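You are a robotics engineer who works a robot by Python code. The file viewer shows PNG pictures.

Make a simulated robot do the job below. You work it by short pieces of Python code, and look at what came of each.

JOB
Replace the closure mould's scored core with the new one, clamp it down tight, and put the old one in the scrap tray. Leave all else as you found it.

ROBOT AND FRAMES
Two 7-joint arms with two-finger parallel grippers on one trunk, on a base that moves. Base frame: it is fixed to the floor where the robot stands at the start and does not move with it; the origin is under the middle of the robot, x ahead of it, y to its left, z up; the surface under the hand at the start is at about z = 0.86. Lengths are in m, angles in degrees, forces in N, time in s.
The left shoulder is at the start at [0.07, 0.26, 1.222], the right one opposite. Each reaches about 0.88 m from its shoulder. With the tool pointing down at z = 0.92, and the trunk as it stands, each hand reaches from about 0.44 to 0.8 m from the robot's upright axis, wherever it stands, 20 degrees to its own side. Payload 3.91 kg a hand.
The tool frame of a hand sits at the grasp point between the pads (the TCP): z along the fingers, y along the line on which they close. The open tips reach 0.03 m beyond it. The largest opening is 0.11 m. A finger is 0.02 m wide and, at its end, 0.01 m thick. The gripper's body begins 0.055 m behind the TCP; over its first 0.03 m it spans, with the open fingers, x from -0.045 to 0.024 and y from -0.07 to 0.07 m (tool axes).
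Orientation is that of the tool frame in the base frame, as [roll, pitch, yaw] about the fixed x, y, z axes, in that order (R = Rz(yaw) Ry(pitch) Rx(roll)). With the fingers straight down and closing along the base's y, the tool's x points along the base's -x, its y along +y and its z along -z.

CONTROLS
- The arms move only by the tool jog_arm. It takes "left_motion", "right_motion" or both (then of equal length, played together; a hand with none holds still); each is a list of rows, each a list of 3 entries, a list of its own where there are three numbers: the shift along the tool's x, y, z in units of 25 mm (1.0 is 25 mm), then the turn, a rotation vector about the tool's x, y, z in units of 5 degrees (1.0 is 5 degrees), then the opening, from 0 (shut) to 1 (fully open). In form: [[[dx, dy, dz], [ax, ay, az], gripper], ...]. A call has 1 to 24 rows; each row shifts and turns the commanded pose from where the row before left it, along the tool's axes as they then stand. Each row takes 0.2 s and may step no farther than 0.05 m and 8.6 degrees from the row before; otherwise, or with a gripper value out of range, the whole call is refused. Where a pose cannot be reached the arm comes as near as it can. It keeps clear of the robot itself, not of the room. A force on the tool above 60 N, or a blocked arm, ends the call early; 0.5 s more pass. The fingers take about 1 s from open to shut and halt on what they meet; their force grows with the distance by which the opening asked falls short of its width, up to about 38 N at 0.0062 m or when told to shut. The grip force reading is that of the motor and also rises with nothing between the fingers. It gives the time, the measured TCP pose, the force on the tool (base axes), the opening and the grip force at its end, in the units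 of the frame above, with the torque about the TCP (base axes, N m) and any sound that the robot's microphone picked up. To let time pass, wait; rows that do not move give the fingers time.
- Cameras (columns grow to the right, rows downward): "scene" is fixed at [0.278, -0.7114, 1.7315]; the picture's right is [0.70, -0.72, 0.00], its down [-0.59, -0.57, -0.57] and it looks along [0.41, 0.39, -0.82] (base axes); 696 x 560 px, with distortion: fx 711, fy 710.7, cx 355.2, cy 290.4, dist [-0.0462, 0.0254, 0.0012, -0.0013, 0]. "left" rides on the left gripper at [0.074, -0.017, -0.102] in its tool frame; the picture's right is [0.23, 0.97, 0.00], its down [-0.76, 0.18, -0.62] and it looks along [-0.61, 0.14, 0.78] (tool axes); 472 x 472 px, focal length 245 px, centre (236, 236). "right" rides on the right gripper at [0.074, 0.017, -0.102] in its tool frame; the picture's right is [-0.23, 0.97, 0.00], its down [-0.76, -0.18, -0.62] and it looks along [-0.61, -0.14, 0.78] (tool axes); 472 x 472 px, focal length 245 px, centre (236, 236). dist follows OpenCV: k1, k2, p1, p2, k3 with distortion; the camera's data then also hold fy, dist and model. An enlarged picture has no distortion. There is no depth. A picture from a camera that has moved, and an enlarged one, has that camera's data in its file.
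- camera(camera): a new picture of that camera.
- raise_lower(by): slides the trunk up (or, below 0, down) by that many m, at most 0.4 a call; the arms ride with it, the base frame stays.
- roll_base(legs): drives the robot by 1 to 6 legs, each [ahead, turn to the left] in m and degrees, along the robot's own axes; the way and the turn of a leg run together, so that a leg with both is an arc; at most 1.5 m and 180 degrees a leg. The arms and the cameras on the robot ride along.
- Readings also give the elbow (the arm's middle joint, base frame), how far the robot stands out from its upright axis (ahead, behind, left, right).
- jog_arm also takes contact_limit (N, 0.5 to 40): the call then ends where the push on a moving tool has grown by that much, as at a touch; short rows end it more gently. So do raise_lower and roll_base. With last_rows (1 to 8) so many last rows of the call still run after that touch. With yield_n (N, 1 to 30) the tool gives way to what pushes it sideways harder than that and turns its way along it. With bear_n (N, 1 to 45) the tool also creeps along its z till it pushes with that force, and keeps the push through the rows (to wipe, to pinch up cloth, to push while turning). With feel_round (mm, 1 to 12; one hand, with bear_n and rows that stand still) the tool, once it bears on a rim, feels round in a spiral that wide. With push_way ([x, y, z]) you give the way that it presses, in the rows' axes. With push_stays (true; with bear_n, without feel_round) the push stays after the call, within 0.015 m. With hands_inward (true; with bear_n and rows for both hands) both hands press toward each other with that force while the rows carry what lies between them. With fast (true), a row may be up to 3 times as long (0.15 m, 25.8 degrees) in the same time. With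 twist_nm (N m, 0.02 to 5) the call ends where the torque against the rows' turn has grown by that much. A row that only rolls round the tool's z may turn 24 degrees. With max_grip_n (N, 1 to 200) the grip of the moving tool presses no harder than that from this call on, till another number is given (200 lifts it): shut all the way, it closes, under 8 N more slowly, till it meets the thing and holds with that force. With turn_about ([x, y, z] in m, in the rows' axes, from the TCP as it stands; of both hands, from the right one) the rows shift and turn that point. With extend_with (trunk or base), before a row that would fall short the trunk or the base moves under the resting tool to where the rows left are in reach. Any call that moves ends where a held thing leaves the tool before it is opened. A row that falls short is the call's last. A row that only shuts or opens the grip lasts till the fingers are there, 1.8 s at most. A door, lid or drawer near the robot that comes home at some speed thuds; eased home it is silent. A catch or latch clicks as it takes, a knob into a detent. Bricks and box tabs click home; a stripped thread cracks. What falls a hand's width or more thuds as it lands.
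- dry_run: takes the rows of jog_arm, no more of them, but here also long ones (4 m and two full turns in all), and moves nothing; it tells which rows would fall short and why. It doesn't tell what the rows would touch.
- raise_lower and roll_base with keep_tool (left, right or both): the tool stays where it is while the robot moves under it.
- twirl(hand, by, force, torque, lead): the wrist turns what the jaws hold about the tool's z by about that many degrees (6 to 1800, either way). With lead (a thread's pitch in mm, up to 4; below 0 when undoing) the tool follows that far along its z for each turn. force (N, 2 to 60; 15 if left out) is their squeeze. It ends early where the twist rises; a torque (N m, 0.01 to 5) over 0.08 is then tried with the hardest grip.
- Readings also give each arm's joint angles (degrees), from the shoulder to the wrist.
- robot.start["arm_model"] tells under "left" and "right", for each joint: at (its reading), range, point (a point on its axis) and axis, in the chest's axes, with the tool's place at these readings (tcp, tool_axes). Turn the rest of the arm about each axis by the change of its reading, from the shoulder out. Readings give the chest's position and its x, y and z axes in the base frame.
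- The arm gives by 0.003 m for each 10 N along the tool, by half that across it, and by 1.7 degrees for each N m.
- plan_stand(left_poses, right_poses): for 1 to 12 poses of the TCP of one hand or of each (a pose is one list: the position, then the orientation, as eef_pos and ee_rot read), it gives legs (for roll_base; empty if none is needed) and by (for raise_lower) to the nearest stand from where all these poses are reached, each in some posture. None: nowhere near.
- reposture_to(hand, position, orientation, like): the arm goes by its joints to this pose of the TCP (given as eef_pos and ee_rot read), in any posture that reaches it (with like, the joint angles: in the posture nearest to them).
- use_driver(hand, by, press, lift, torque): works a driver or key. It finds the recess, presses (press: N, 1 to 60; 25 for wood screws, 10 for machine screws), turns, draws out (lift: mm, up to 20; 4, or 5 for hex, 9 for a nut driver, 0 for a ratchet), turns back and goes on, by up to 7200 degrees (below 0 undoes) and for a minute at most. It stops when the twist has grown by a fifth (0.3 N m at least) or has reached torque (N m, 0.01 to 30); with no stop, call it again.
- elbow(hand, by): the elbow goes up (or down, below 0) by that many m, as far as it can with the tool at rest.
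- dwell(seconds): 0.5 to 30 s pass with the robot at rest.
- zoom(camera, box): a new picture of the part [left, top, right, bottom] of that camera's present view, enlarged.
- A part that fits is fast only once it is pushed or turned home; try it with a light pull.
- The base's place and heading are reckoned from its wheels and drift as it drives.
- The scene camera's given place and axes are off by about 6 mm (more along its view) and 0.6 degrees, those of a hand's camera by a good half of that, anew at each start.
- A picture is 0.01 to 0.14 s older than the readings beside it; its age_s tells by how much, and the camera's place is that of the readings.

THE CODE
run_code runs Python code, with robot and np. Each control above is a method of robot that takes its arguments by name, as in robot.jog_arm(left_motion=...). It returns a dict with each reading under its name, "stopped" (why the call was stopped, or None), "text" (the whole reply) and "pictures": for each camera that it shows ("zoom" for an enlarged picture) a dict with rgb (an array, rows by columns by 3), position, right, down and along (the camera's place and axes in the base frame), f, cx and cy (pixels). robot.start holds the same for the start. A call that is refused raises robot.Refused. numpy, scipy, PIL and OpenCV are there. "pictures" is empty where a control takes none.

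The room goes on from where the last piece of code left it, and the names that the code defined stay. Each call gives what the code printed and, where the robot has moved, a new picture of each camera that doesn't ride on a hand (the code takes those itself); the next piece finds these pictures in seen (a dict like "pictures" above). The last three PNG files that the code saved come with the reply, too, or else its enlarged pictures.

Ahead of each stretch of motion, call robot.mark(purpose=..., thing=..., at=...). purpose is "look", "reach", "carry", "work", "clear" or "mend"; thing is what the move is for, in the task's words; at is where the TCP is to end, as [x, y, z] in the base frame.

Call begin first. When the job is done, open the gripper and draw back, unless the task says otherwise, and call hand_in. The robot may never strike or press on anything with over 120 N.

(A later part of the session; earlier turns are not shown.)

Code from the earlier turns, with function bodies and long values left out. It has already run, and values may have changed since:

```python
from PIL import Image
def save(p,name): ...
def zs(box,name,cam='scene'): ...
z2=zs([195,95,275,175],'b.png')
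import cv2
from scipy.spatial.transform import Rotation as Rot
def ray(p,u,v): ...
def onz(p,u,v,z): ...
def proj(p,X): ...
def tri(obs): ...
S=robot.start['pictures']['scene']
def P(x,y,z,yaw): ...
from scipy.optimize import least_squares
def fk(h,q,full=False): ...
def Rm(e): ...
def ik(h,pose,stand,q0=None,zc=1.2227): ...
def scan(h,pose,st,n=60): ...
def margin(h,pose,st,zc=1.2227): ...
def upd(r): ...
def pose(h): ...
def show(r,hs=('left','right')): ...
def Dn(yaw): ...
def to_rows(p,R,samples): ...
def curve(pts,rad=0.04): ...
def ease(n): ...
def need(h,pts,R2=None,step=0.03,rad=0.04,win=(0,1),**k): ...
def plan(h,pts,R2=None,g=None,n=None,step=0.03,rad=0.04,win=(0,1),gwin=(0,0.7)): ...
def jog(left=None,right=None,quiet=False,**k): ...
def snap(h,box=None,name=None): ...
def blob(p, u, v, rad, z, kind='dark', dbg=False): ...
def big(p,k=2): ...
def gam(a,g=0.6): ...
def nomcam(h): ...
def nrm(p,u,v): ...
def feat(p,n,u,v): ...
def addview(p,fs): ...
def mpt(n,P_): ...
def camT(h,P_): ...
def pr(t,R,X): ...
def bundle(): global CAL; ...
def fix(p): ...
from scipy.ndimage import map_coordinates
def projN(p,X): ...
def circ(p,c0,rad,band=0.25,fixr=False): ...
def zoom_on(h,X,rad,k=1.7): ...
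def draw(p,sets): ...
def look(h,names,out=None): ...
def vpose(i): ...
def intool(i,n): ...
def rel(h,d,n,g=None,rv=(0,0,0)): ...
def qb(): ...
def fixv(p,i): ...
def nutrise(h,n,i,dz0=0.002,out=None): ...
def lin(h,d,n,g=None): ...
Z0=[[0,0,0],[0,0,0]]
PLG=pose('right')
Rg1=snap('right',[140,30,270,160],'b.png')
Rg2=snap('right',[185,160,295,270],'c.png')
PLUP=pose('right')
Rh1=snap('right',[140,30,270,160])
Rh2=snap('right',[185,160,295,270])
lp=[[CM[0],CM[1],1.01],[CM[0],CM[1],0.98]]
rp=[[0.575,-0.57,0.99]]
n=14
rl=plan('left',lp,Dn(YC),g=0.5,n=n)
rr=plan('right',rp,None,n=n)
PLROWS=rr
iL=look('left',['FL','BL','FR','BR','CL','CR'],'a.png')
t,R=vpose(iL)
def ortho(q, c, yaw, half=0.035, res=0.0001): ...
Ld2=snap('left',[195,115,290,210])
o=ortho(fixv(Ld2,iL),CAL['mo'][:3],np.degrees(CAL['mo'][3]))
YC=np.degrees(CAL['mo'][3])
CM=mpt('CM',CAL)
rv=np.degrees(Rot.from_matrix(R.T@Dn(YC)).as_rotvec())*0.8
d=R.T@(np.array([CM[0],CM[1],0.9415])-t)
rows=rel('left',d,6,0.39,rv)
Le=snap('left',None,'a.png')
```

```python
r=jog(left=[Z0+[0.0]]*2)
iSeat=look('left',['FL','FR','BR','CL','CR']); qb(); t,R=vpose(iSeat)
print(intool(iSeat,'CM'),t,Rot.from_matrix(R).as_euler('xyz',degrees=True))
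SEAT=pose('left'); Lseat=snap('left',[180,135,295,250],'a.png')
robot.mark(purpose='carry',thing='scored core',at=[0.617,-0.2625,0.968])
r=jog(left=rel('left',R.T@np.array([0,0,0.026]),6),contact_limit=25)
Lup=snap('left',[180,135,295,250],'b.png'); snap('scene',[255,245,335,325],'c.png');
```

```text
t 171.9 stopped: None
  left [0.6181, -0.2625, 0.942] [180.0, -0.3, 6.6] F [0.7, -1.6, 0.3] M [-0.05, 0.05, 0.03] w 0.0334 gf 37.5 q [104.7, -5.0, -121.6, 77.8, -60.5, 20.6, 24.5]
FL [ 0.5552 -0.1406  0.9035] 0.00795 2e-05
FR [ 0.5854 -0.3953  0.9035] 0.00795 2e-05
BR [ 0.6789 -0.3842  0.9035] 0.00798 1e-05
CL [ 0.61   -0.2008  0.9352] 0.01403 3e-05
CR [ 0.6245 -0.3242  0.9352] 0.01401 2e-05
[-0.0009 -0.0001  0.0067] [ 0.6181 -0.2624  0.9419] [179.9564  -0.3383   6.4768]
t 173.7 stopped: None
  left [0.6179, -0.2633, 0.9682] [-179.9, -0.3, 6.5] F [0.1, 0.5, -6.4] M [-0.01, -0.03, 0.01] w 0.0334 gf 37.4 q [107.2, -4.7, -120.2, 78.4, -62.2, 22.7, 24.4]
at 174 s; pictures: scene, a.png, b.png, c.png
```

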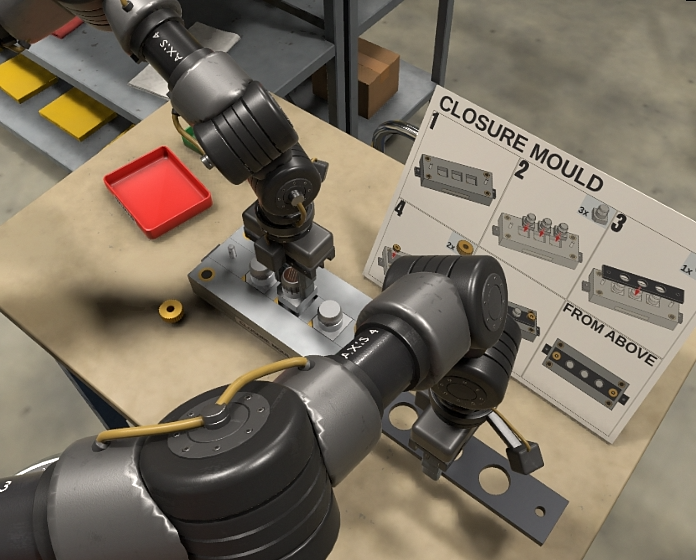

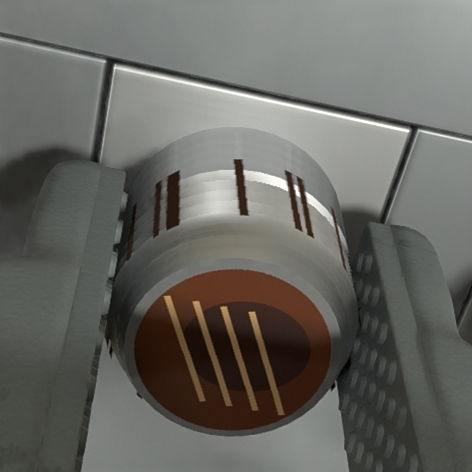

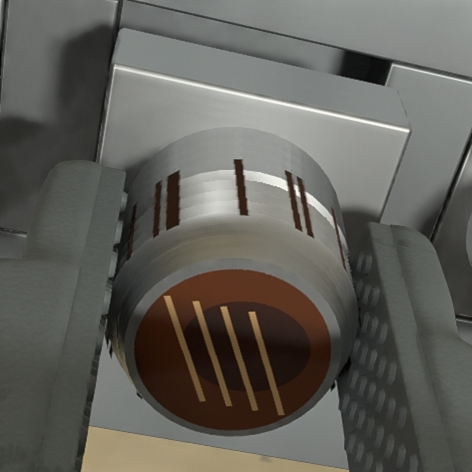

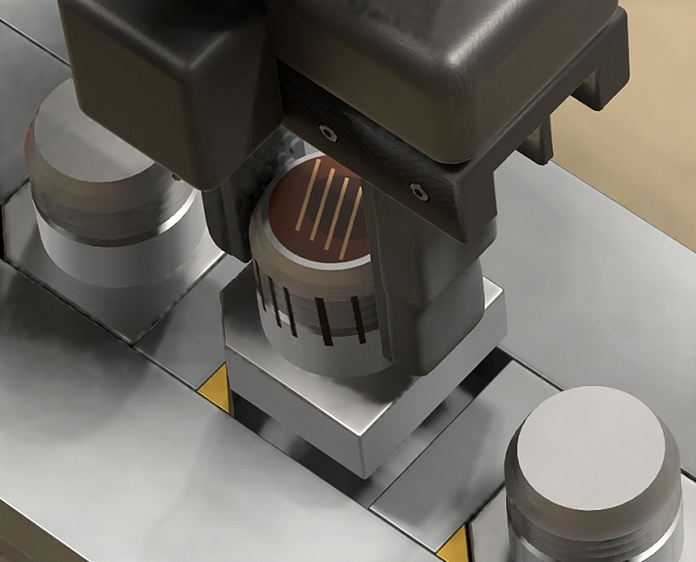

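```python
St=snap('scene',[95,90,300,245],'a.png'); q=fix(St)
Sf=dict(S); Sf['cam']='scene'; Sf=fix(Sf)
cs=np.array([onz(Sf,*a,0.886) for a in [(104,179),(163,146),(212,198),(150,232)]]); print(cs,cs.mean(0))
TR=cs.mean(0)[:2]; pl,_=pose('left')
lp=[[pl[0],pl[1],1.025],[*TR,1.015],[*TR,0.928]]
rl=plan('left',lp,Dn(-40),step=0.035,win=(0.15,0.85),rad=0.035); print(len(rl),robot.dry_run(left_motion=rl)['text'])
robot.mark(purpose='carry',thing='scored core',at=[*TR,0.917])
r=jog(left=rl)
if not r['stopped']: jog(left=lin('left',[0,0,0.018],10),contact_limit=4)
snap('left',None,'b.png'); snap('scene',[95,130,225,245],'c.png');
```

```text
[[ 0.5647  0.1396  0.886 ]
 [ 0.6772  0.1314  0.886 ]
 [ 0.6611 -0.0191  0.886 ]
 [ 0.551  -0.0048  0.886 ]] [0.6135 0.0618 0.886 ]
15 every row is in reach
t 177.1 stopped: None
  left [0.6123, 0.0622, 0.9267] [179.6, -0.1, -39.9] F [0.1, -0.4, -5.9] M [-0.02, 0.01, 0.0] w 0.0334 gf 38.0 q [108.3, 44.2, -125.4, 126.3, -63.9, -2.2, -28.7]
t 178.9 stopped: stopped in row 7 (left hand): the force on the tool changed by as much as was asked; the commanded pose now lies on the row's line, as far along as the tool got
  left [0.6129, 0.0622, 0.9172] [179.6, 0.0, -39.9] F [0.6, -0.3, -4.0] M [0.01, -0.05, 0.0] w 0.0334 gf 37.4 q [107.0, 44.1, -125.5, 125.6, -63.5, -3.2, -29.3]
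at 179 s; pictures: scene, a.png, b.png, c.png
```

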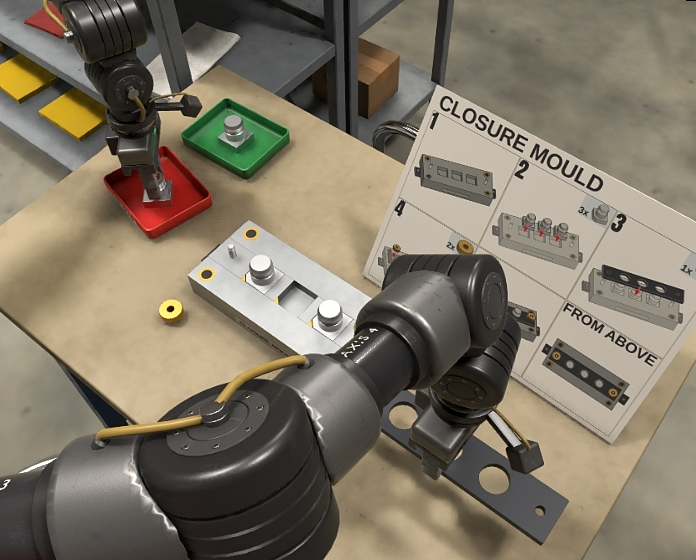

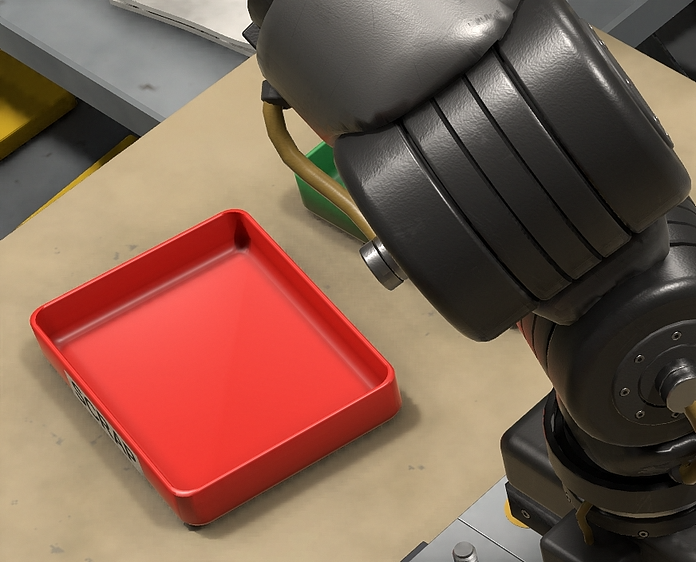

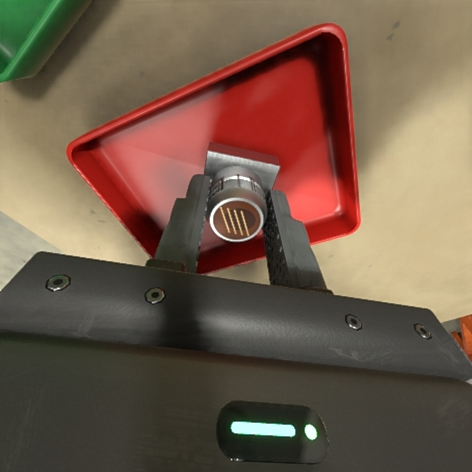

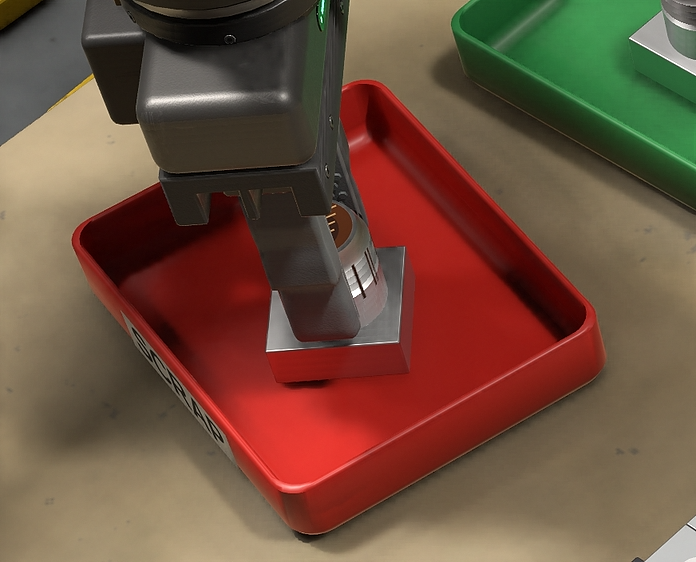

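```python
snap('scene',[265,265,325,320],'c.png')
z2['cam']='scene'; q=fix(z2)
c=np.array([onz(q,*a,0.8785) for a in [(360,370),(477,269),(229,297)]]); NC=(c[1]+c[2])/2
a1=np.degrees(np.arctan2(*(c[1]-c[0])[[1,0]])); a2=np.degrees(np.arctan2(*(c[2]-c[0])[[1,0]]))-90; print(NC,a1,a2,onz(q,332,182,0.9103))
YN=(a1+a2)/2
pl,_=pose('left')
robot.mark(purpose='clear',thing='scored core',at=[pl[0],pl[1],0.97])
jog(left=[Z0+[0.46]])
lp=[pl+[0,0,0.06],[NC[0],NC[1],0.985],[NC[0],NC[1],0.957]]
rl=plan('left',lp,Dn(YN-90),g=0.5,win=(0.15,0.9),rad=0.03); print(len(rl),robot.dry_run(left_motion=rl)['text'])
robot.mark(purpose='reach',thing='new core',at=[NC[0],NC[1],0.917])
jog(left=rl)
Ln=snap('left',None,'a.png'); Ln1=snap('left',[190,115,295,220],'b.png')
```

```text
[0.7836 0.0714 0.8785] 8.18283658400029 8.301999997493922 [0.7838 0.0725 0.9103]
t 179.7 stopped: None
  left [0.6122, 0.0624, 0.9182] [179.6, 0.0, -39.9] F [-0.6, -0.5, 1.5] M [-0.02, 0.04, -0.01] w 0.0505 gf 0.1 q [106.9, 44.1, -125.5, 125.7, -63.5, -3.2, -29.2]
10 every row is in reach
t 182.2 stopped: None
  left [0.7839, 0.0711, 0.9575] [180.0, -0.1, -81.5] F [-0.2, 0.2, -0.5] M [0.03, 0.03, -0.02] w 0.0536 gf 0.1 q [108.8, 39.2, -127.2, 86.4, -65.7, 15.9, -101.9]
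at 182 s; pictures: scene, c.png, a.png, b.png
```

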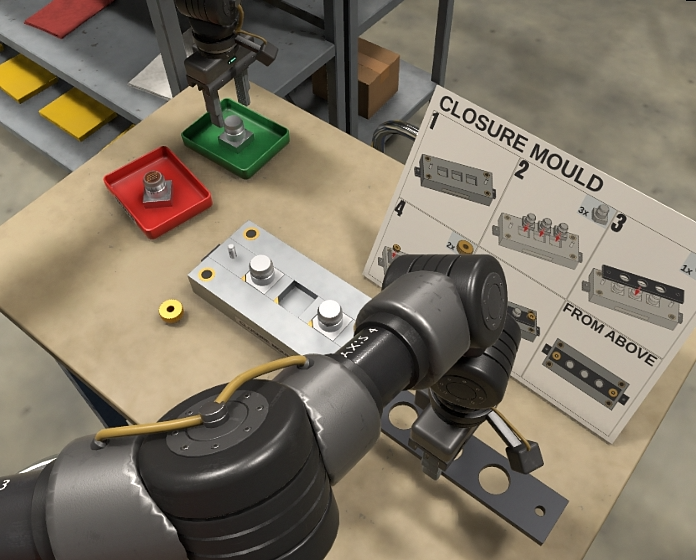

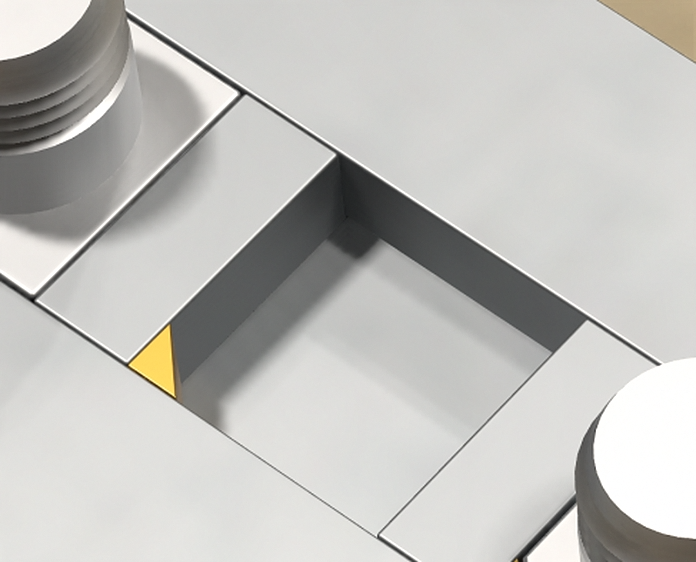

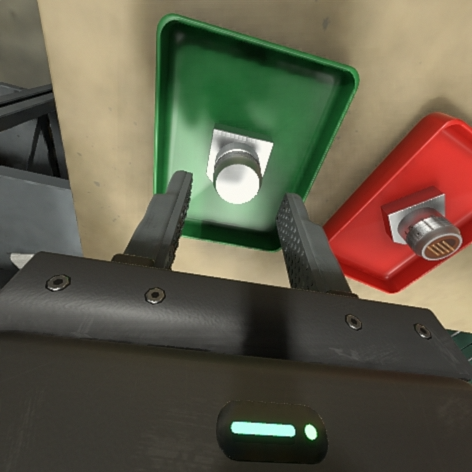

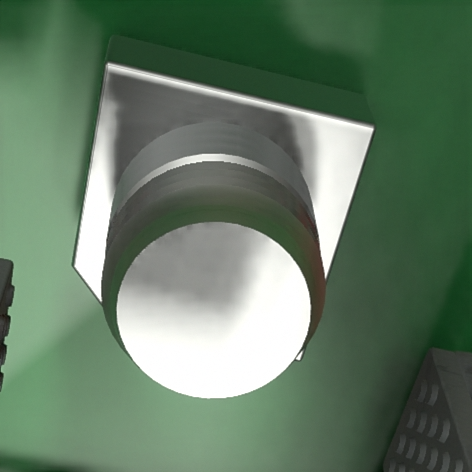

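```python
q=fix(Ln1)
for z in (0.908,0.9103,0.912):
    c,r_,e,E=circ(q,[NC[0],NC[1],z],0.014); f=np.array([onz(q,*a,z-0.0318) for a in [(106.5,62),(375,126),(301,361),(73.5,267)]])
    print(z,c,r_,e,'foot centre',(f[0]+f[2])/2,'side',np.linalg.norm(f[0]-f[1]),np.linalg.norm(f[2]-f[1]),'ang',np.degrees(np.arctan2(*(f[0]-f[1])[[1,0]])),np.degrees(np.arctan2(*(f[2]-f[1])[[1,0]]))-90,np.degrees(np.arctan2(*(f[3]-f[0])[[1,0]]))-90)
c,r_,e,E=circ(q,[NC[0],NC[1],0.9103],0.014)
Image.fromarray(ortho(q,c-[0,0,0.0318],YN)).save('a.png')
```

```text
0.908 [0.7828 0.0727 0.908 ] 0.014406330739396497 1.4686273130822512e-05 foot centre [0.7829 0.072  0.8762] side 0.0439183955936886 0.04402886859951644 ang 8.325299513781474 8.634367580148961 8.517975777857302
0.9103 [0.7832 0.0716 0.9103] 0.014183680560603543 1.445867211167639e-05 foot centre [0.7833 0.0712 0.8785] side 0.04335915565271509 0.04346822193781873 ang 8.325299513781497 8.634367580148933 8.517975777857103
0.912 [0.7835 0.0708 0.912 ] 0.014019112626720757 1.4293331910780402e-05 foot centre [0.7836 0.0705 0.8802] side 0.0429458043919956 0.043053830926998646 ang 8.325299513781484 8.634367580148918 8.517975777857075
at 182 s; pictures: a.png
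```

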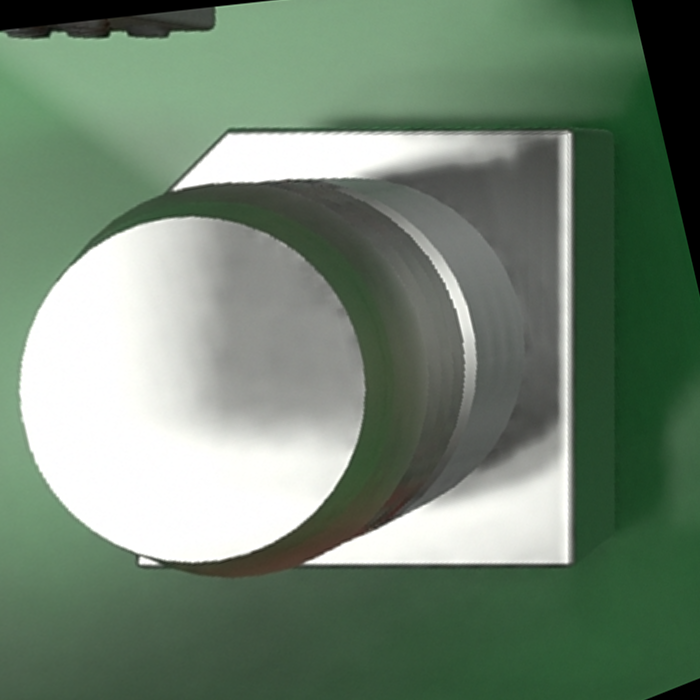

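```python
pl,R=pose('left')
jog(left=rel('left',R.T@(np.array([0.7834,0.0711,0.918])-pl),6,0.40))
Ln2=snap('left',[180,135,295,250]); q=fix(Ln2); pl,R=pose('left')
c,r_,e,E=circ(q,pl-[0,0,0.0067],0.014); k=0.01408/r_; c=q['position']+(c-q['position'])*k; off=R.T@(c-pl); print(off,r_)
if np.abs(off[:2]).max()<0.002: jog(left=[Z0+[0.0]]*2)
Ln3=snap('left',[180,135,295,250],'a.png')
Image.fromarray(((Ln3['rgb'].astype(float)+Lup['rgb'])/2).astype(np.uint8)).save('b.png')
```

```text
t 183.7 stopped: None
  left [0.7835, 0.0714, 0.9158] [179.7, 0.2, -81.5] F [0.0, -0.3, 0.4] M [0.0, 0.0, -0.02] w 0.0446 gf 0.0 q [104.1, 38.7, -127.5, 84.5, -62.7, 13.7, -102.3]
[0.0002 0.0006 0.0063] 0.014133249258308922
t 184.7 stopped: None
  left [0.7836, 0.0714, 0.916] [180.0, 0.0, -81.5] F [-0.1, -0.6, 1.2] M [-0.02, 0.0, 0.03] w 0.0332 gf 38.1 q [104.1, 39.0, -127.3, 84.8, -62.4, 13.3, -102.2]
at 185 s; pictures: scene, a.png, b.png
```

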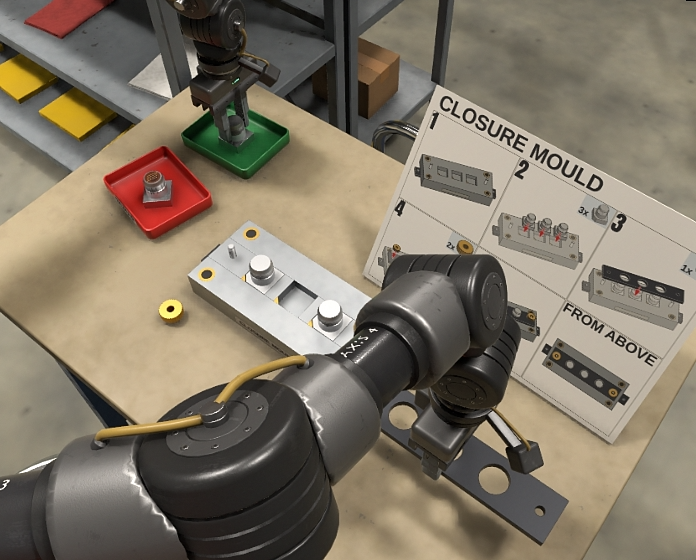

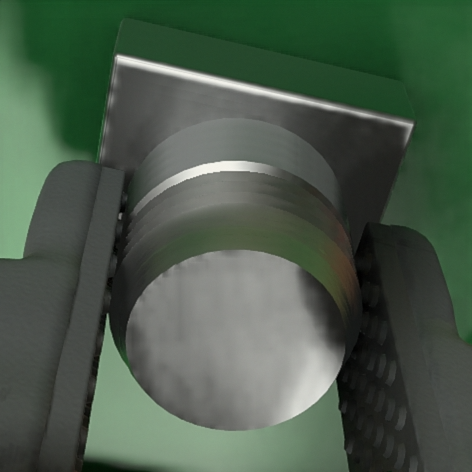

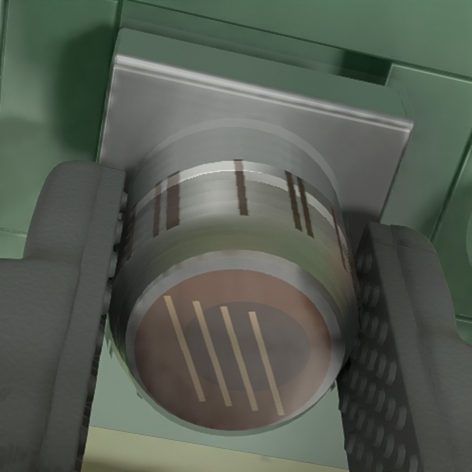

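```python
def toolcam(p):
    q=dict(p); q['tcp']=np.zeros(3); q['R']=Dn(0); return fix(q)   # frame: x = tool x, y = -tool y, z = -tool z
def edge(q,A,B,w=0.0015,mode='ridge',n=40):
    im=cv2.GaussianBlur(np.asarray(q['rgb']).astype(np.float32).mean(2),(0,0),0.8); A=np.array(A);B=np.array(B); u=(B-A)/np.linalg.norm(B-A); v=np.array([-u[1],u[0],0]); out=[]
    s=np.linspace(-w,w,121)
    for t in np.linspace(0,1,n):
        X=A+(B-A)*t+np.outer(s,v); uv=projN(q,X); val=map_coordinates(im,[uv[:,1],uv[:,0]],order=3)
        g={'ridge':val-val.min(),'dark':val.max()-val,'grad':np.abs(np.gradient(val))}[mode]; i=g.argmax(); ww=np.maximum(g-0.8*g[i],0)*(np.abs(np.arange(121)-i)<15); out.append((X*ww[:,None]).sum(0)/ww.sum())
    out=np.array(out); a=(out-(A+B)/2)@u; b=(out-(A+B)/2)@v
    k=least_squares(lambda k:k[0]*a+k[1]-b,[0,np.median(b)],loss='cauchy',f_scale=0.00005,x_scale=[0.01,0.001]).x
    return (A+B)/2+k[1]*v,np.degrees(k[0])
def inhand(p):
    q=toolcam(p); c,r_,e,E=circ(q,[0,0,-0.0065],0.0141,band=0.12); c=q['position']+(c-q['position'])*0.01408/r_
    m,a=edge(q,c+[0.0218,-0.018,-0.0318],c+[0.0218,0.018,-0.0318]); print(c,round(r_,5),e,m-c,a); return c,a
inhand(Lseat); inhand(Lup); cN,aN=inhand(Ln3)
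pl,_=pose('left'); CM=mpt('CM',CAL)
lp=[[pl[0],pl[1],1.015],[CM[0],CM[1],1.025],[CM[0],CM[1],0.966]]
rl=plan('left',lp,Dn(YC-aN),step=0.035,win=(0.12,0.88),rad=0.035); print(len(rl),robot.dry_run(left_motion=rl)['text'])
robot.mark(purpose='carry',thing='new core',at=[CM[0],CM[1],0.9415])
jog(left=rl)
Lh=snap('left',None,'a.png'); Lh1=snap('left',[180,135,295,250],'b.png'); snap('scene',[255,245,335,325],'c.png');
iL=look('left',['FL','BL','FR','BR','CL','CR']); qb(); t,R=vpose(iL); print(intool(iL,'CM'),t,Rot.from_matrix(R).as_euler('xyz',degrees=True)); cN,aN=inhand(Lh1)
```

```text
[-0.0066 -0.0014 -0.0135] 0.0132 0.00015440868411123639 [ 0.0233  0.     -0.0318] -0.06411275556821057
[-0.0066 -0.0012 -0.0133] 0.01323 0.00015771787648484123 [ 0.0233  0.     -0.0318] -0.0533801308520477
[ 0.0003 -0.     -0.0064] 0.01409 2.488171724120223e-05 [ 0.0214  0.     -0.0318] -0.18896124482616528
17 every row is in reach
t 188.6 stopped: None
  left [0.6154, -0.2632, 0.9662] [-179.8, -0.1, 6.4] F [1.2, -0.1, -5.2] M [0.01, -0.02, 0.0] w 0.0332 gf 38.1 q [104.5, -3.6, -115.2, 77.5, -67.5, 19.5, 21.9]
FL [ 0.5555 -0.1414  0.9035] 0.00794 2e-05
BL [ 0.6491 -0.1304  0.9035] 0.00797 1e-05
FR [ 0.5855 -0.3959  0.9035] 0.00794 2e-05
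BR [ 0.679  -0.385   0.9035] 0.00796 2e-05
CL [ 0.6101 -0.2015  0.9352] 0.01404 2e-05
CR [ 0.6246 -0.3249  0.9352] 0.01402 1e-05
[0.0019 0.0003 0.031 ] [ 0.6153 -0.2625  0.9662] [-179.8316   -0.112     6.294 ]
[ 0.0003 -0.     -0.0064] 0.01409 2.1520698261161264e-05 [ 0.0217  0.     -0.0318] -0.11729901942423138
at 189 s; pictures: scene, a.png, b.png, c.png
```

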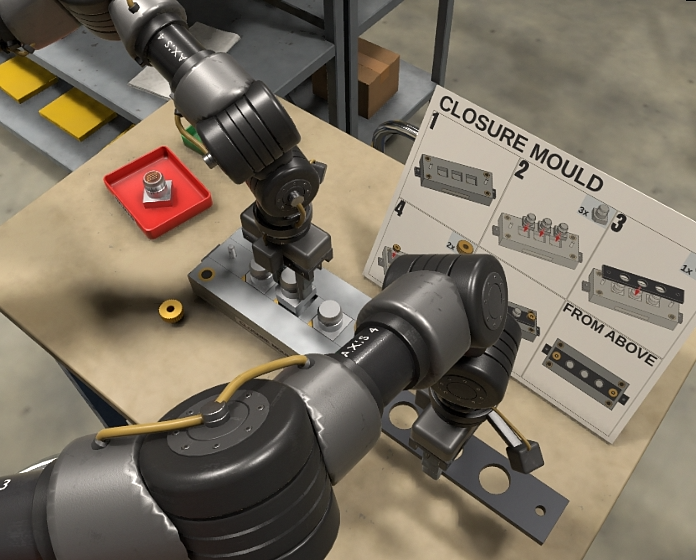

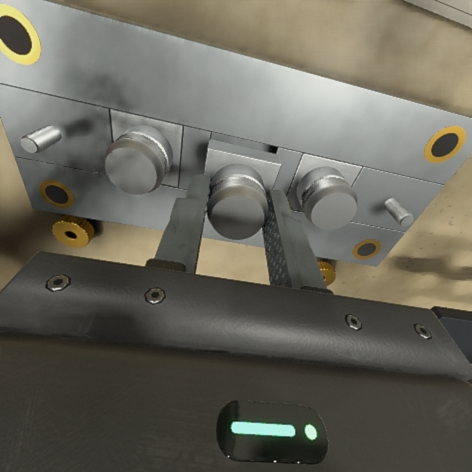

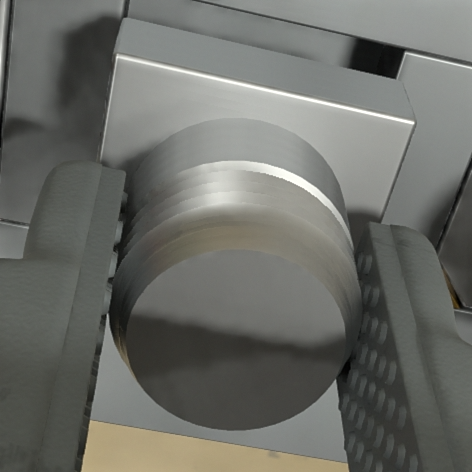

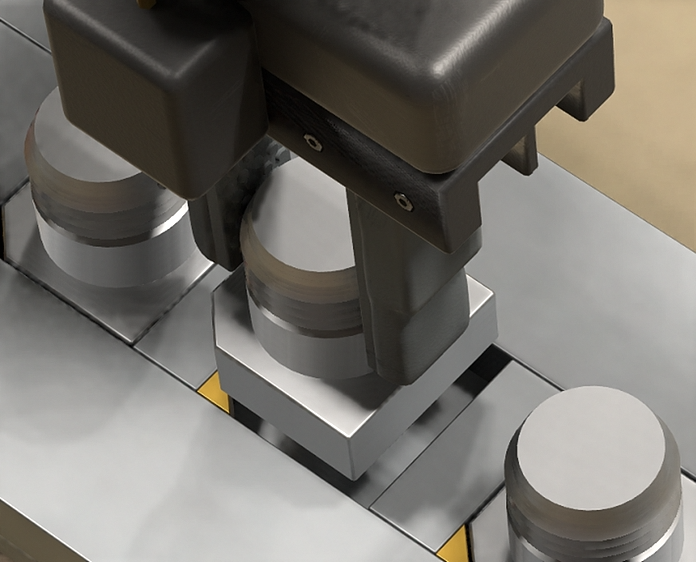

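```python
jog(left=rel('left',[0.0016,0.0003,0.0055],4,None,(0,0,-0.42)))
iL=look('left',['FL','FR','BR','CL','CR']); qb(); t,R=vpose(iL); print(intool(iL,'CM'),R.T@(CAL['mo'][:3]-t),t,Rot.from_matrix(R).as_euler('xyz',degrees=True))
Lh2=snap('left',[180,135,295,250],'b.png'); snap('scene',[255,245,335,325],'c.png');
```

```text
t 189.8 stopped: None
  left [0.6172, -0.2624, 0.9602] [-179.6, 0.1, 6.8] F [0.0, 0.1, -4.7] M [-0.04, 0.04, 0.01] w 0.0332 gf 37.6 q [103.8, -3.8, -115.6, 76.6, -67.4, 19.4, 21.7]
FL [ 0.555  -0.1406  0.9035] 0.00795 1e-05
FR [ 0.5849 -0.3947  0.9035] 0.00792 2e-05
BR [ 0.6781 -0.3837  0.9035] 0.00792 2e-05
CL [ 0.6097 -0.2009  0.9352] 0.01402 2e-05
CR [ 0.6241 -0.3239  0.9352] 0.01396 2e-05
[-0.0005  0.0002  0.0253] [-0.0005  0.0004  0.057 ] [ 0.6177 -0.2624  0.9605] [-179.7062    0.0186    6.765 ]
at 190 s; pictures: scene, b.png, c.png
```

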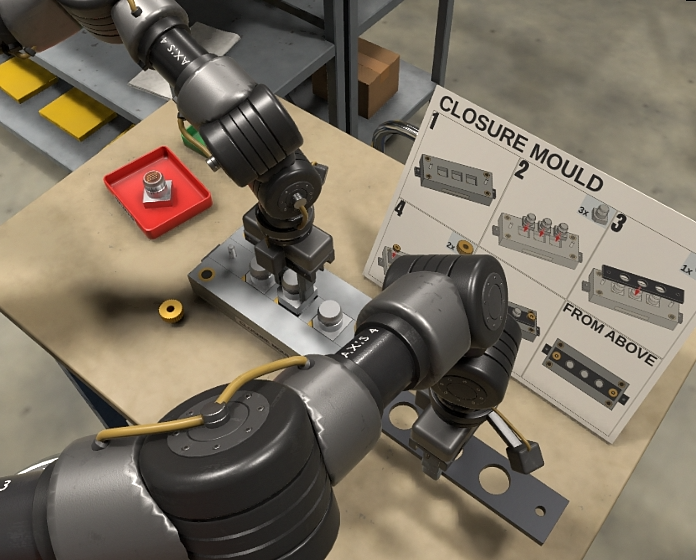

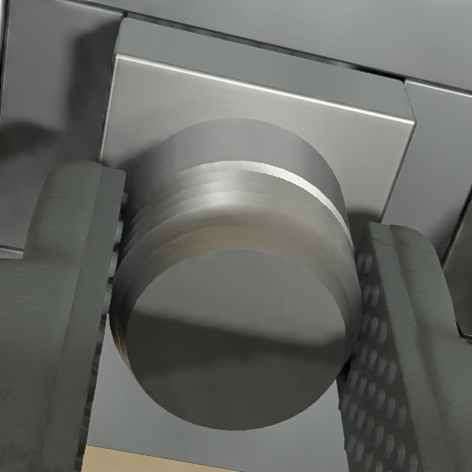

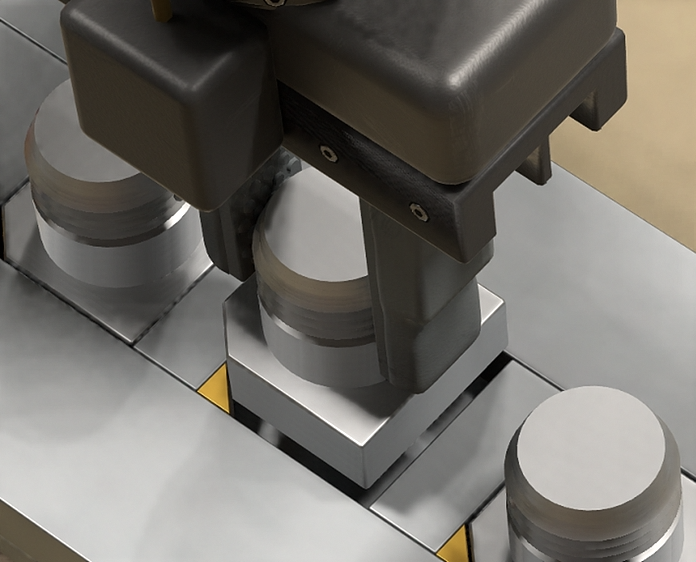

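```python
rows=lin('left',[-0.0007,0.0003,0.0012],2)+lin('left',[0,0,0.004],3)+lin('left',[0,0,0.018],8)
r=jog(left=rows,contact_limit=10)
Lh3=snap('left',[180,135,295,250],'b.png'); snap('scene',[255,245,335,325],'c.png');
iL=look('left',['FL','FR','BR','CL','CR']); qb(); t,R=vpose(iL); print(intool(iL,'CM'),R.T@(CAL['mo'][:3]-t),t,Rot.from_matrix(R).as_euler('xyz',degrees=True)); inhand(Lh3)
```

```text
t 192.7 stopped: None
  left [0.6169, -0.2624, 0.9415] [-179.8, -0.3, 6.7] F [-0.2, 0.4, 0.7] M [-0.1, -0.02, 0.0] w 0.0332 gf 37.5 q [101.7, -4.0, -116.3, 76.0, -66.3, 17.6, 21.6]
FL [ 0.5562 -0.1402  0.9035] 0.00794 2e-05
FR [ 0.5857 -0.3949  0.9035] 0.00792 3e-05
BR [ 0.679  -0.3845  0.9035] 0.00795 1e-05
CL [ 0.6105 -0.2006  0.9352] 0.01405 3e-05
CR [ 0.6247 -0.3242  0.9352] 0.01401 2e-05
[0.0007 0.0001 0.0062] [0.0006 0.0002 0.0379] [ 0.6165 -0.2625  0.9414] [-179.8573   -0.2229    6.7546]
[ 0.0003 -0.     -0.0064] 0.01409 2.550195642130222e-05 [ 0.0217  0.     -0.0318] -0.10912902036194509
at 193 s; pictures: scene, b.png, c.png
```

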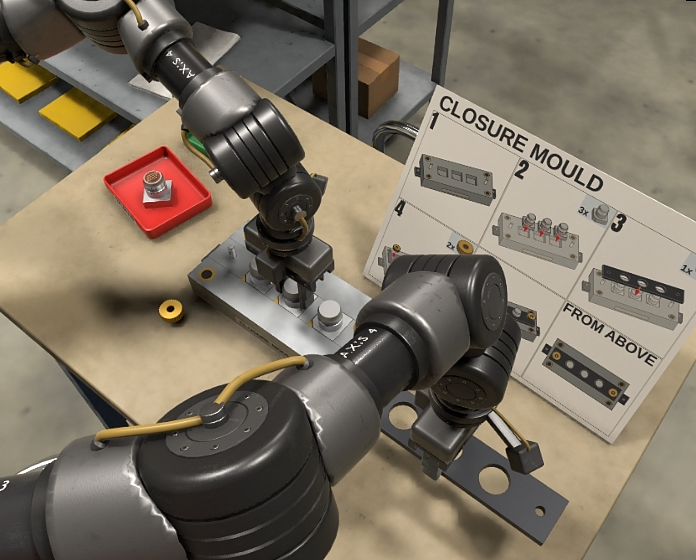

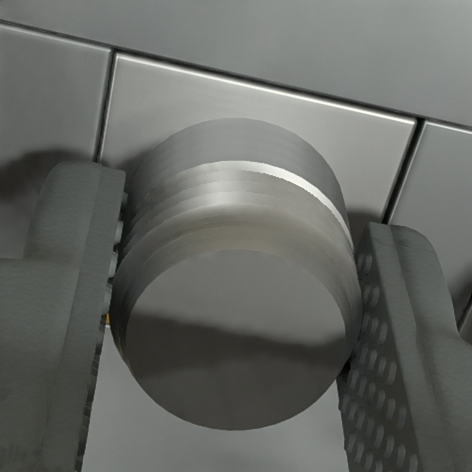

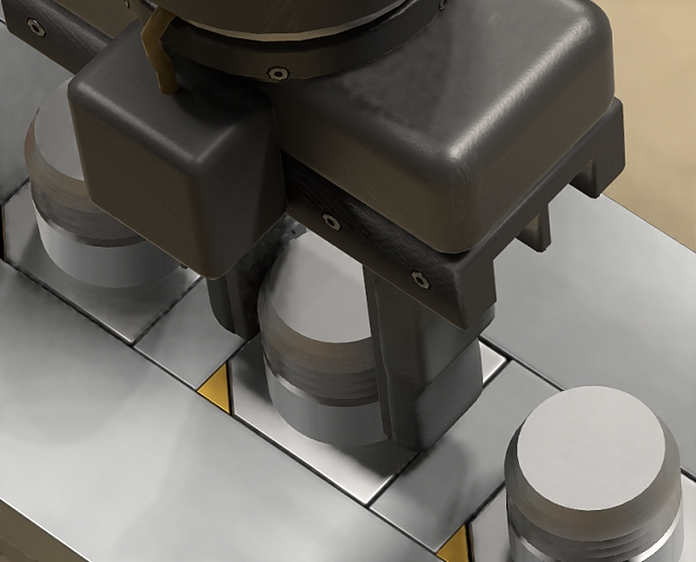

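```python
robot.mark(purpose='work',thing='new core',at=[0.617,-0.2625,0.941])
r=jog(left=lin('left',[0,0,0.003],3),contact_limit=10)
pl,_=pose('left')
robot.mark(purpose='clear',thing='new core',at=[0.505,-0.10,1.0])
jog(left=[Z0+[0.39]])
lp=[[pl[0],pl[1],1.005],[0.505,-0.10,1.0]]
rl=plan('left',lp,Dn(45),g=0.46,n=12,win=(0.25,1),gwin=(0.4,1),rad=0.025)
rl=rl+[Z0+[0.46]]*5
rr=[Z0+[0.0]]*3+[[[-v for v in x[0]],[0,0,0],0.0] for x in PLROWS[::-1]]
print(robot.dry_run(left_motion=rl,right_motion=rr)['text'])
robot.mark(purpose='carry',thing='clamp plate',at=[0.617,-0.264,0.936])
jog(left=rl,right=rr); print(PLUP[0],PLG[0])
Ri=snap('right',None); Ri1=snap('right',[140,30,270,160]); Ri2=snap('right',[185,160,295,270])
Image.fromarray(np.vstack([np.hstack([Rh1['rgb'],Rh2['rgb']]),np.hstack([Ri1['rgb'],Ri2['rgb']])])).save('a.png')
Li=snap('left',[290,60,472,330],'b.png'); Si=snap('scene',[260,250,410,380],'c.png');
```

```text
t 193.5 stopped: None
  left [0.617, -0.2623, 0.9415] [-179.9, -0.2, 6.7] F [-2.5, -0.8, 8.4] M [-0.02, -0.03, -0.02] w 0.0332 gf 38.0 q [101.7, -3.9, -116.3, 76.1, -66.2, 17.5, 21.5]
t 195.0 stopped: None
  left [0.6178, -0.2625, 0.941] [-179.7, -0.1, 6.8] F [0.6, 0.5, 0.5] M [0.0, -0.03, 0.01] w 0.0431 gf 0.1 q [101.8, -4.0, -116.2, 75.9, -66.5, 17.8, 21.4]
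every row is in reach
t 199.6 stopped: None
  left [0.504, -0.1, 0.9942] [179.6, 0.0, 44.9] F [0.9, -0.7, -0.3] M [-0.02, 0.04, 0.0] w 0.0492 gf 0.0 q [108.7, 15.7, -105.4, 130.5, -70.7, 6.9, 92.2]
  right [0.6186, -0.2631, 0.9811] [179.8, -0.3, -83.8] F [-0.6, 0.0, -10.7] M [-0.02, 0.04, 0.02] w 0.0576 gf 38.1 q [104.3, -6.4, -112.3, 72.5, -71.6, 20.5, 49.3]
[ 0.6177 -0.263   0.9816] [ 0.6171 -0.2644  0.9361]
at 200 s; pictures: scene, a.png, b.png, c.png
```

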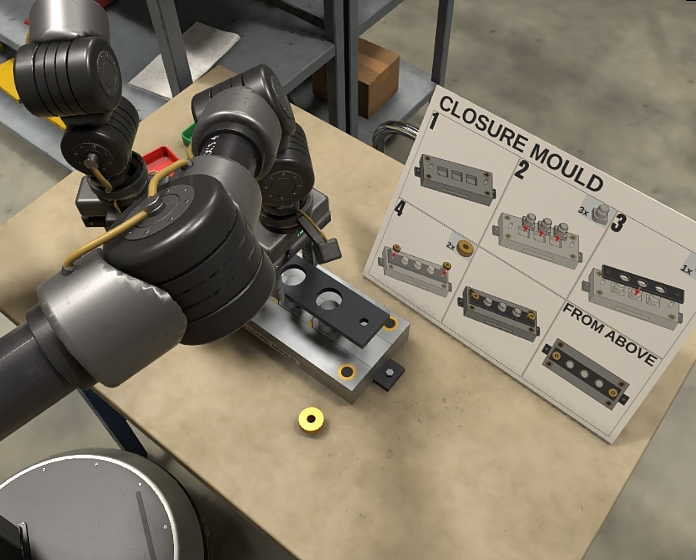

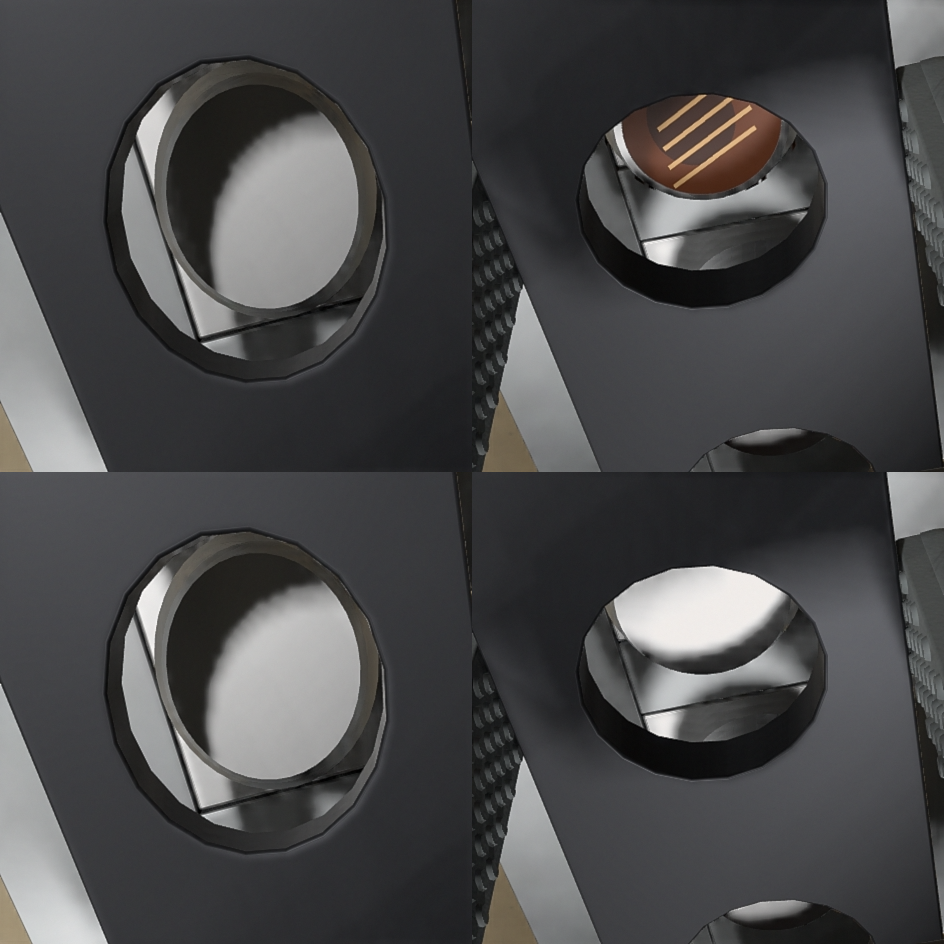

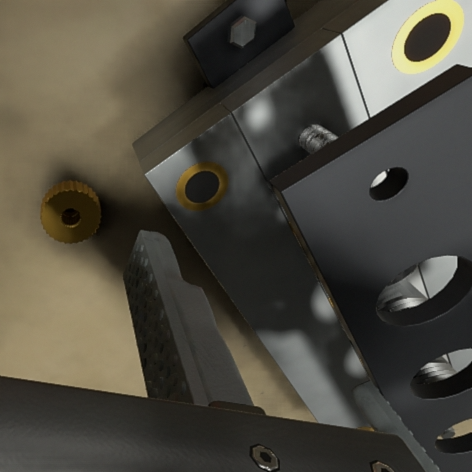

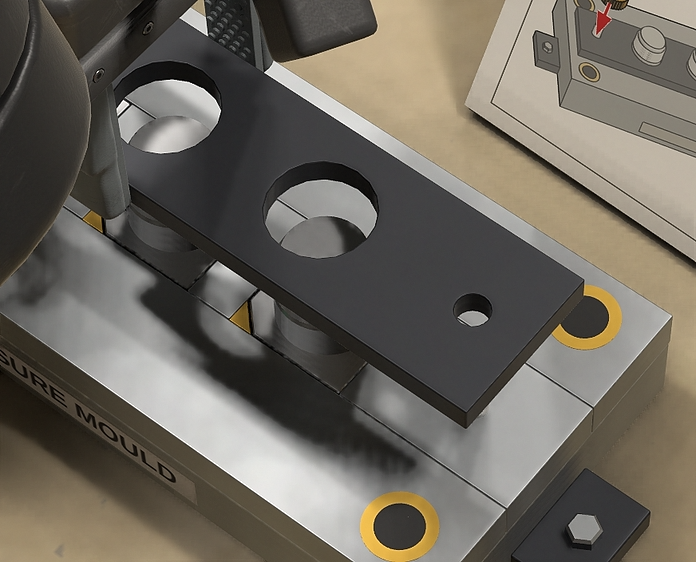

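```python
_,R=pose('right')
d=R.T@np.array([0,0,-1.0])
rows=lin('right',d*0.012+[0.0004,0,0],3)+lin('right',d*0.038,14)
r=jog(right=rows,contact_limit=14)
Rj1=snap('right',[140,30,270,160]); Rj2=snap('right',[185,160,295,270])
Image.fromarray(np.vstack([np.hstack([Rg1['rgb'],Rg2['rgb']]),np.hstack([Rj1['rgb'],Rj2['rgb']])])).save('a.png')
Li=snap('left',[290,60,472,330],'b.png'); Si=snap('scene',[335,310,405,370],'c.png');
```

```text
t 203.4 stopped: None
  right [0.6184, -0.2632, 0.936] [179.9, -0.3, -83.7] F [0.7, -2.7, 2.3] M [-0.24, 0.34, 0.0] w 0.0577 gf 38.6 q [99.5, -6.9, -114.2, 71.0, -69.2, 16.7, 48.9]
at 203 s; pictures: scene, a.png, b.png, c.png
```

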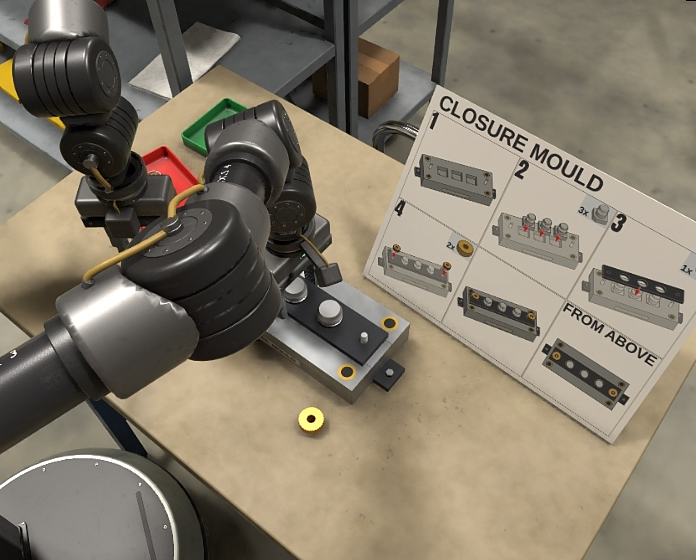

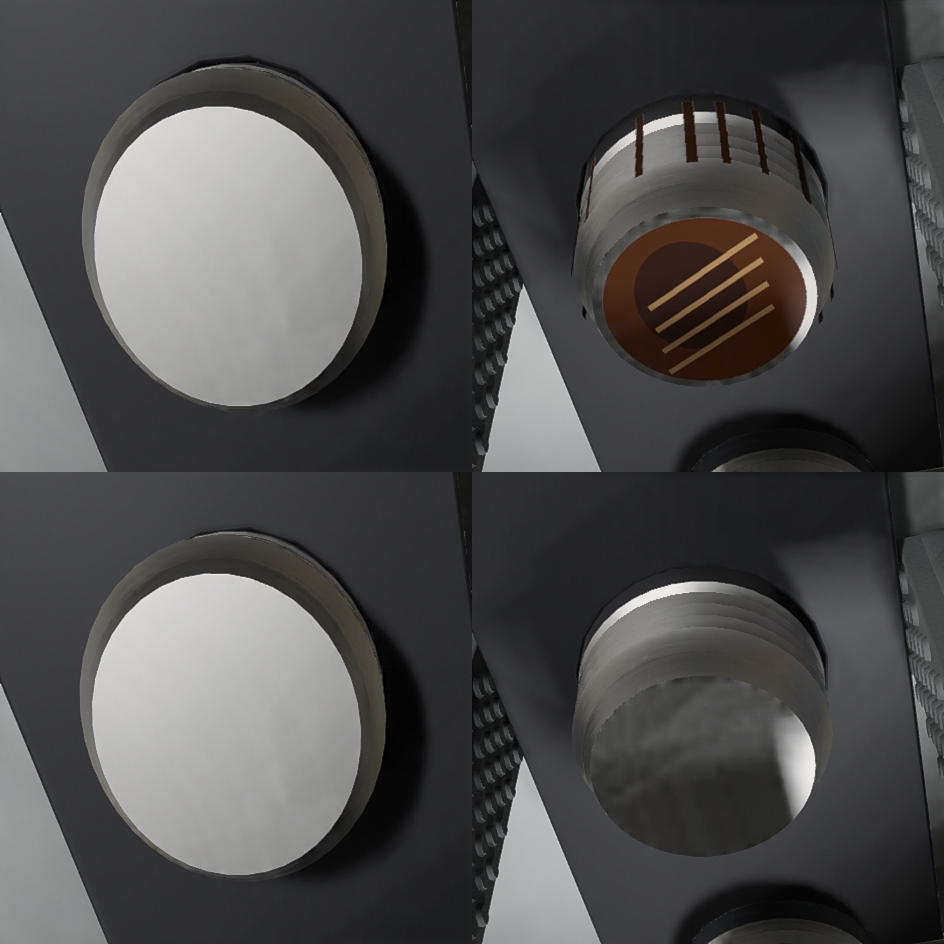

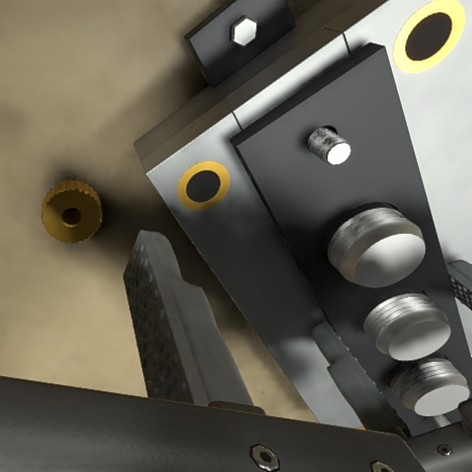

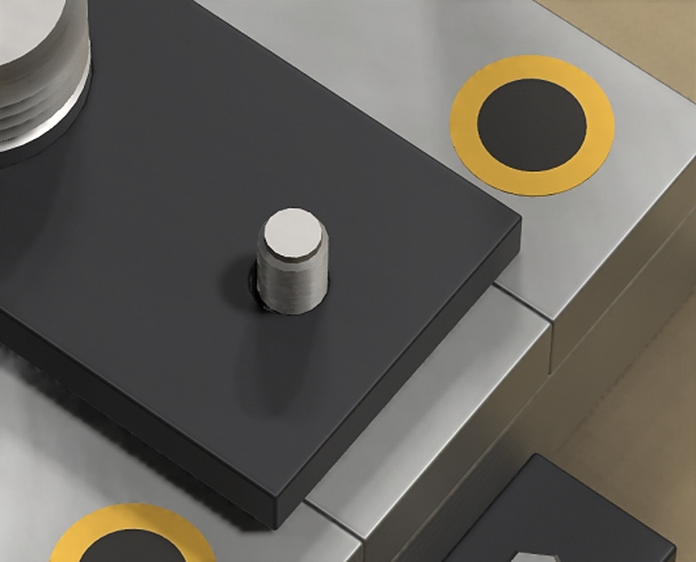

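```python
p=zoom_on('left',[0.489,-0.134,0.876],0.0165); q=fix(p); cL,r_,e,E=circ(q,[0.489,-0.134,0.876],0.0165); print(cL,r_,e)
p=snap('scene',[285,395,340,445]); q=fix(p); cR,r_,e,E=circ(q,[0.514,-0.40,0.876],0.0165); print(cR,r_,e)
prr,_=pose('right')
robot.mark(purpose='clear',thing='clamp plate',at=[prr[0],prr[1],0.99])
jog(right=[Z0+[0.64]])
rp=[[prr[0],prr[1],0.995],[cR[0],cR[1],0.98],[cR[0],cR[1],0.922]]; lp=[[cL[0],cL[1],0.95],[cL[0],cL[1],0.922]]
n=13
rl=plan('left',lp,Dn(65),g=0.44,n=n,rad=0.03); rr=plan('right',rp,Dn(-40),g=0.46,n=n,win=(0.2,0.95),gwin=(0.3,0.9),rad=0.025)
print(robot.dry_run(left_motion=rl,right_motion=rr)['text'])
robot.mark(purpose='reach',thing='clamp nuts',at=[cR[0],cR[1],0.894])
jog(left=rl,right=rr)
def nut_tool(h,dz,out=None):
    t,R=pose(h); p=zoom_on(h,t+R@[0,0,dz],0.0165); q=toolcam(p)
    c,r_,e,E=circ(q,[0,0,-dz],0.0164); c2=q['position']+(c-q['position'])*0.01641/r_
    print(h,'at given depth',c*[1,-1,-1],'r',round(r_,5),'by size',c2*[1,-1,-1])
    if out: Image.fromarray(draw(q,[(E,(255,0,0))])).save(out)
    return c*[1,-1,-1],c2*[1,-1,-1]
nl=nut_tool('left',pose('left')[0][2]-0.876,'a.png'); nr=nut_tool('right',pose('right')[0][2]-0.876,'b.png')
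```

```text
[ 0.4895 -0.1343  0.876 ] 0.01643283885843513 0.0002581097904172953
[ 0.5141 -0.3998  0.876 ] 0.016222237386726478 0.00021507382084444415
t 205.8 stopped: None
  right [0.6182, -0.2633, 0.936] [179.8, -0.3, -83.7] F [0.4, 0.1, 0.2] M [0.03, -0.01, 0.02] w 0.0706 gf 0.0 q [99.4, -6.9, -114.2, 70.9, -69.3, 16.8, 48.7]
every row is in reach
t 209.6 stopped: None
  left [0.4891, -0.1355, 0.9215] [-179.8, -0.2, 65.2] F [-0.7, 0.4, 0.7] M [0.01, 0.03, -0.01] w 0.0492 gf 0.0 q [98.6, 8.2, -109.3, 121.9, -70.3, -1.8, 110.9]
  right [0.5135, -0.4004, 0.9165] [-179.9, 0.0, -40.3] F [0.2, 0.9, 0.2] M [0.01, 0.02, -0.02] w 0.051 gf 0.0 q [104.8, 17.0, -124.1, 101.5, -58.3, 8.2, 9.0]
left at given depth [ 0.0009 -0.0005  0.0455] r 0.01648 by size [ 0.0012 -0.0005  0.0449]
right at given depth [-0.0003 -0.0001  0.0405] r 0.01633 by size [-0.0007 -0.0002  0.0412]
at 210 s; pictures: scene, a.png, b.png
```

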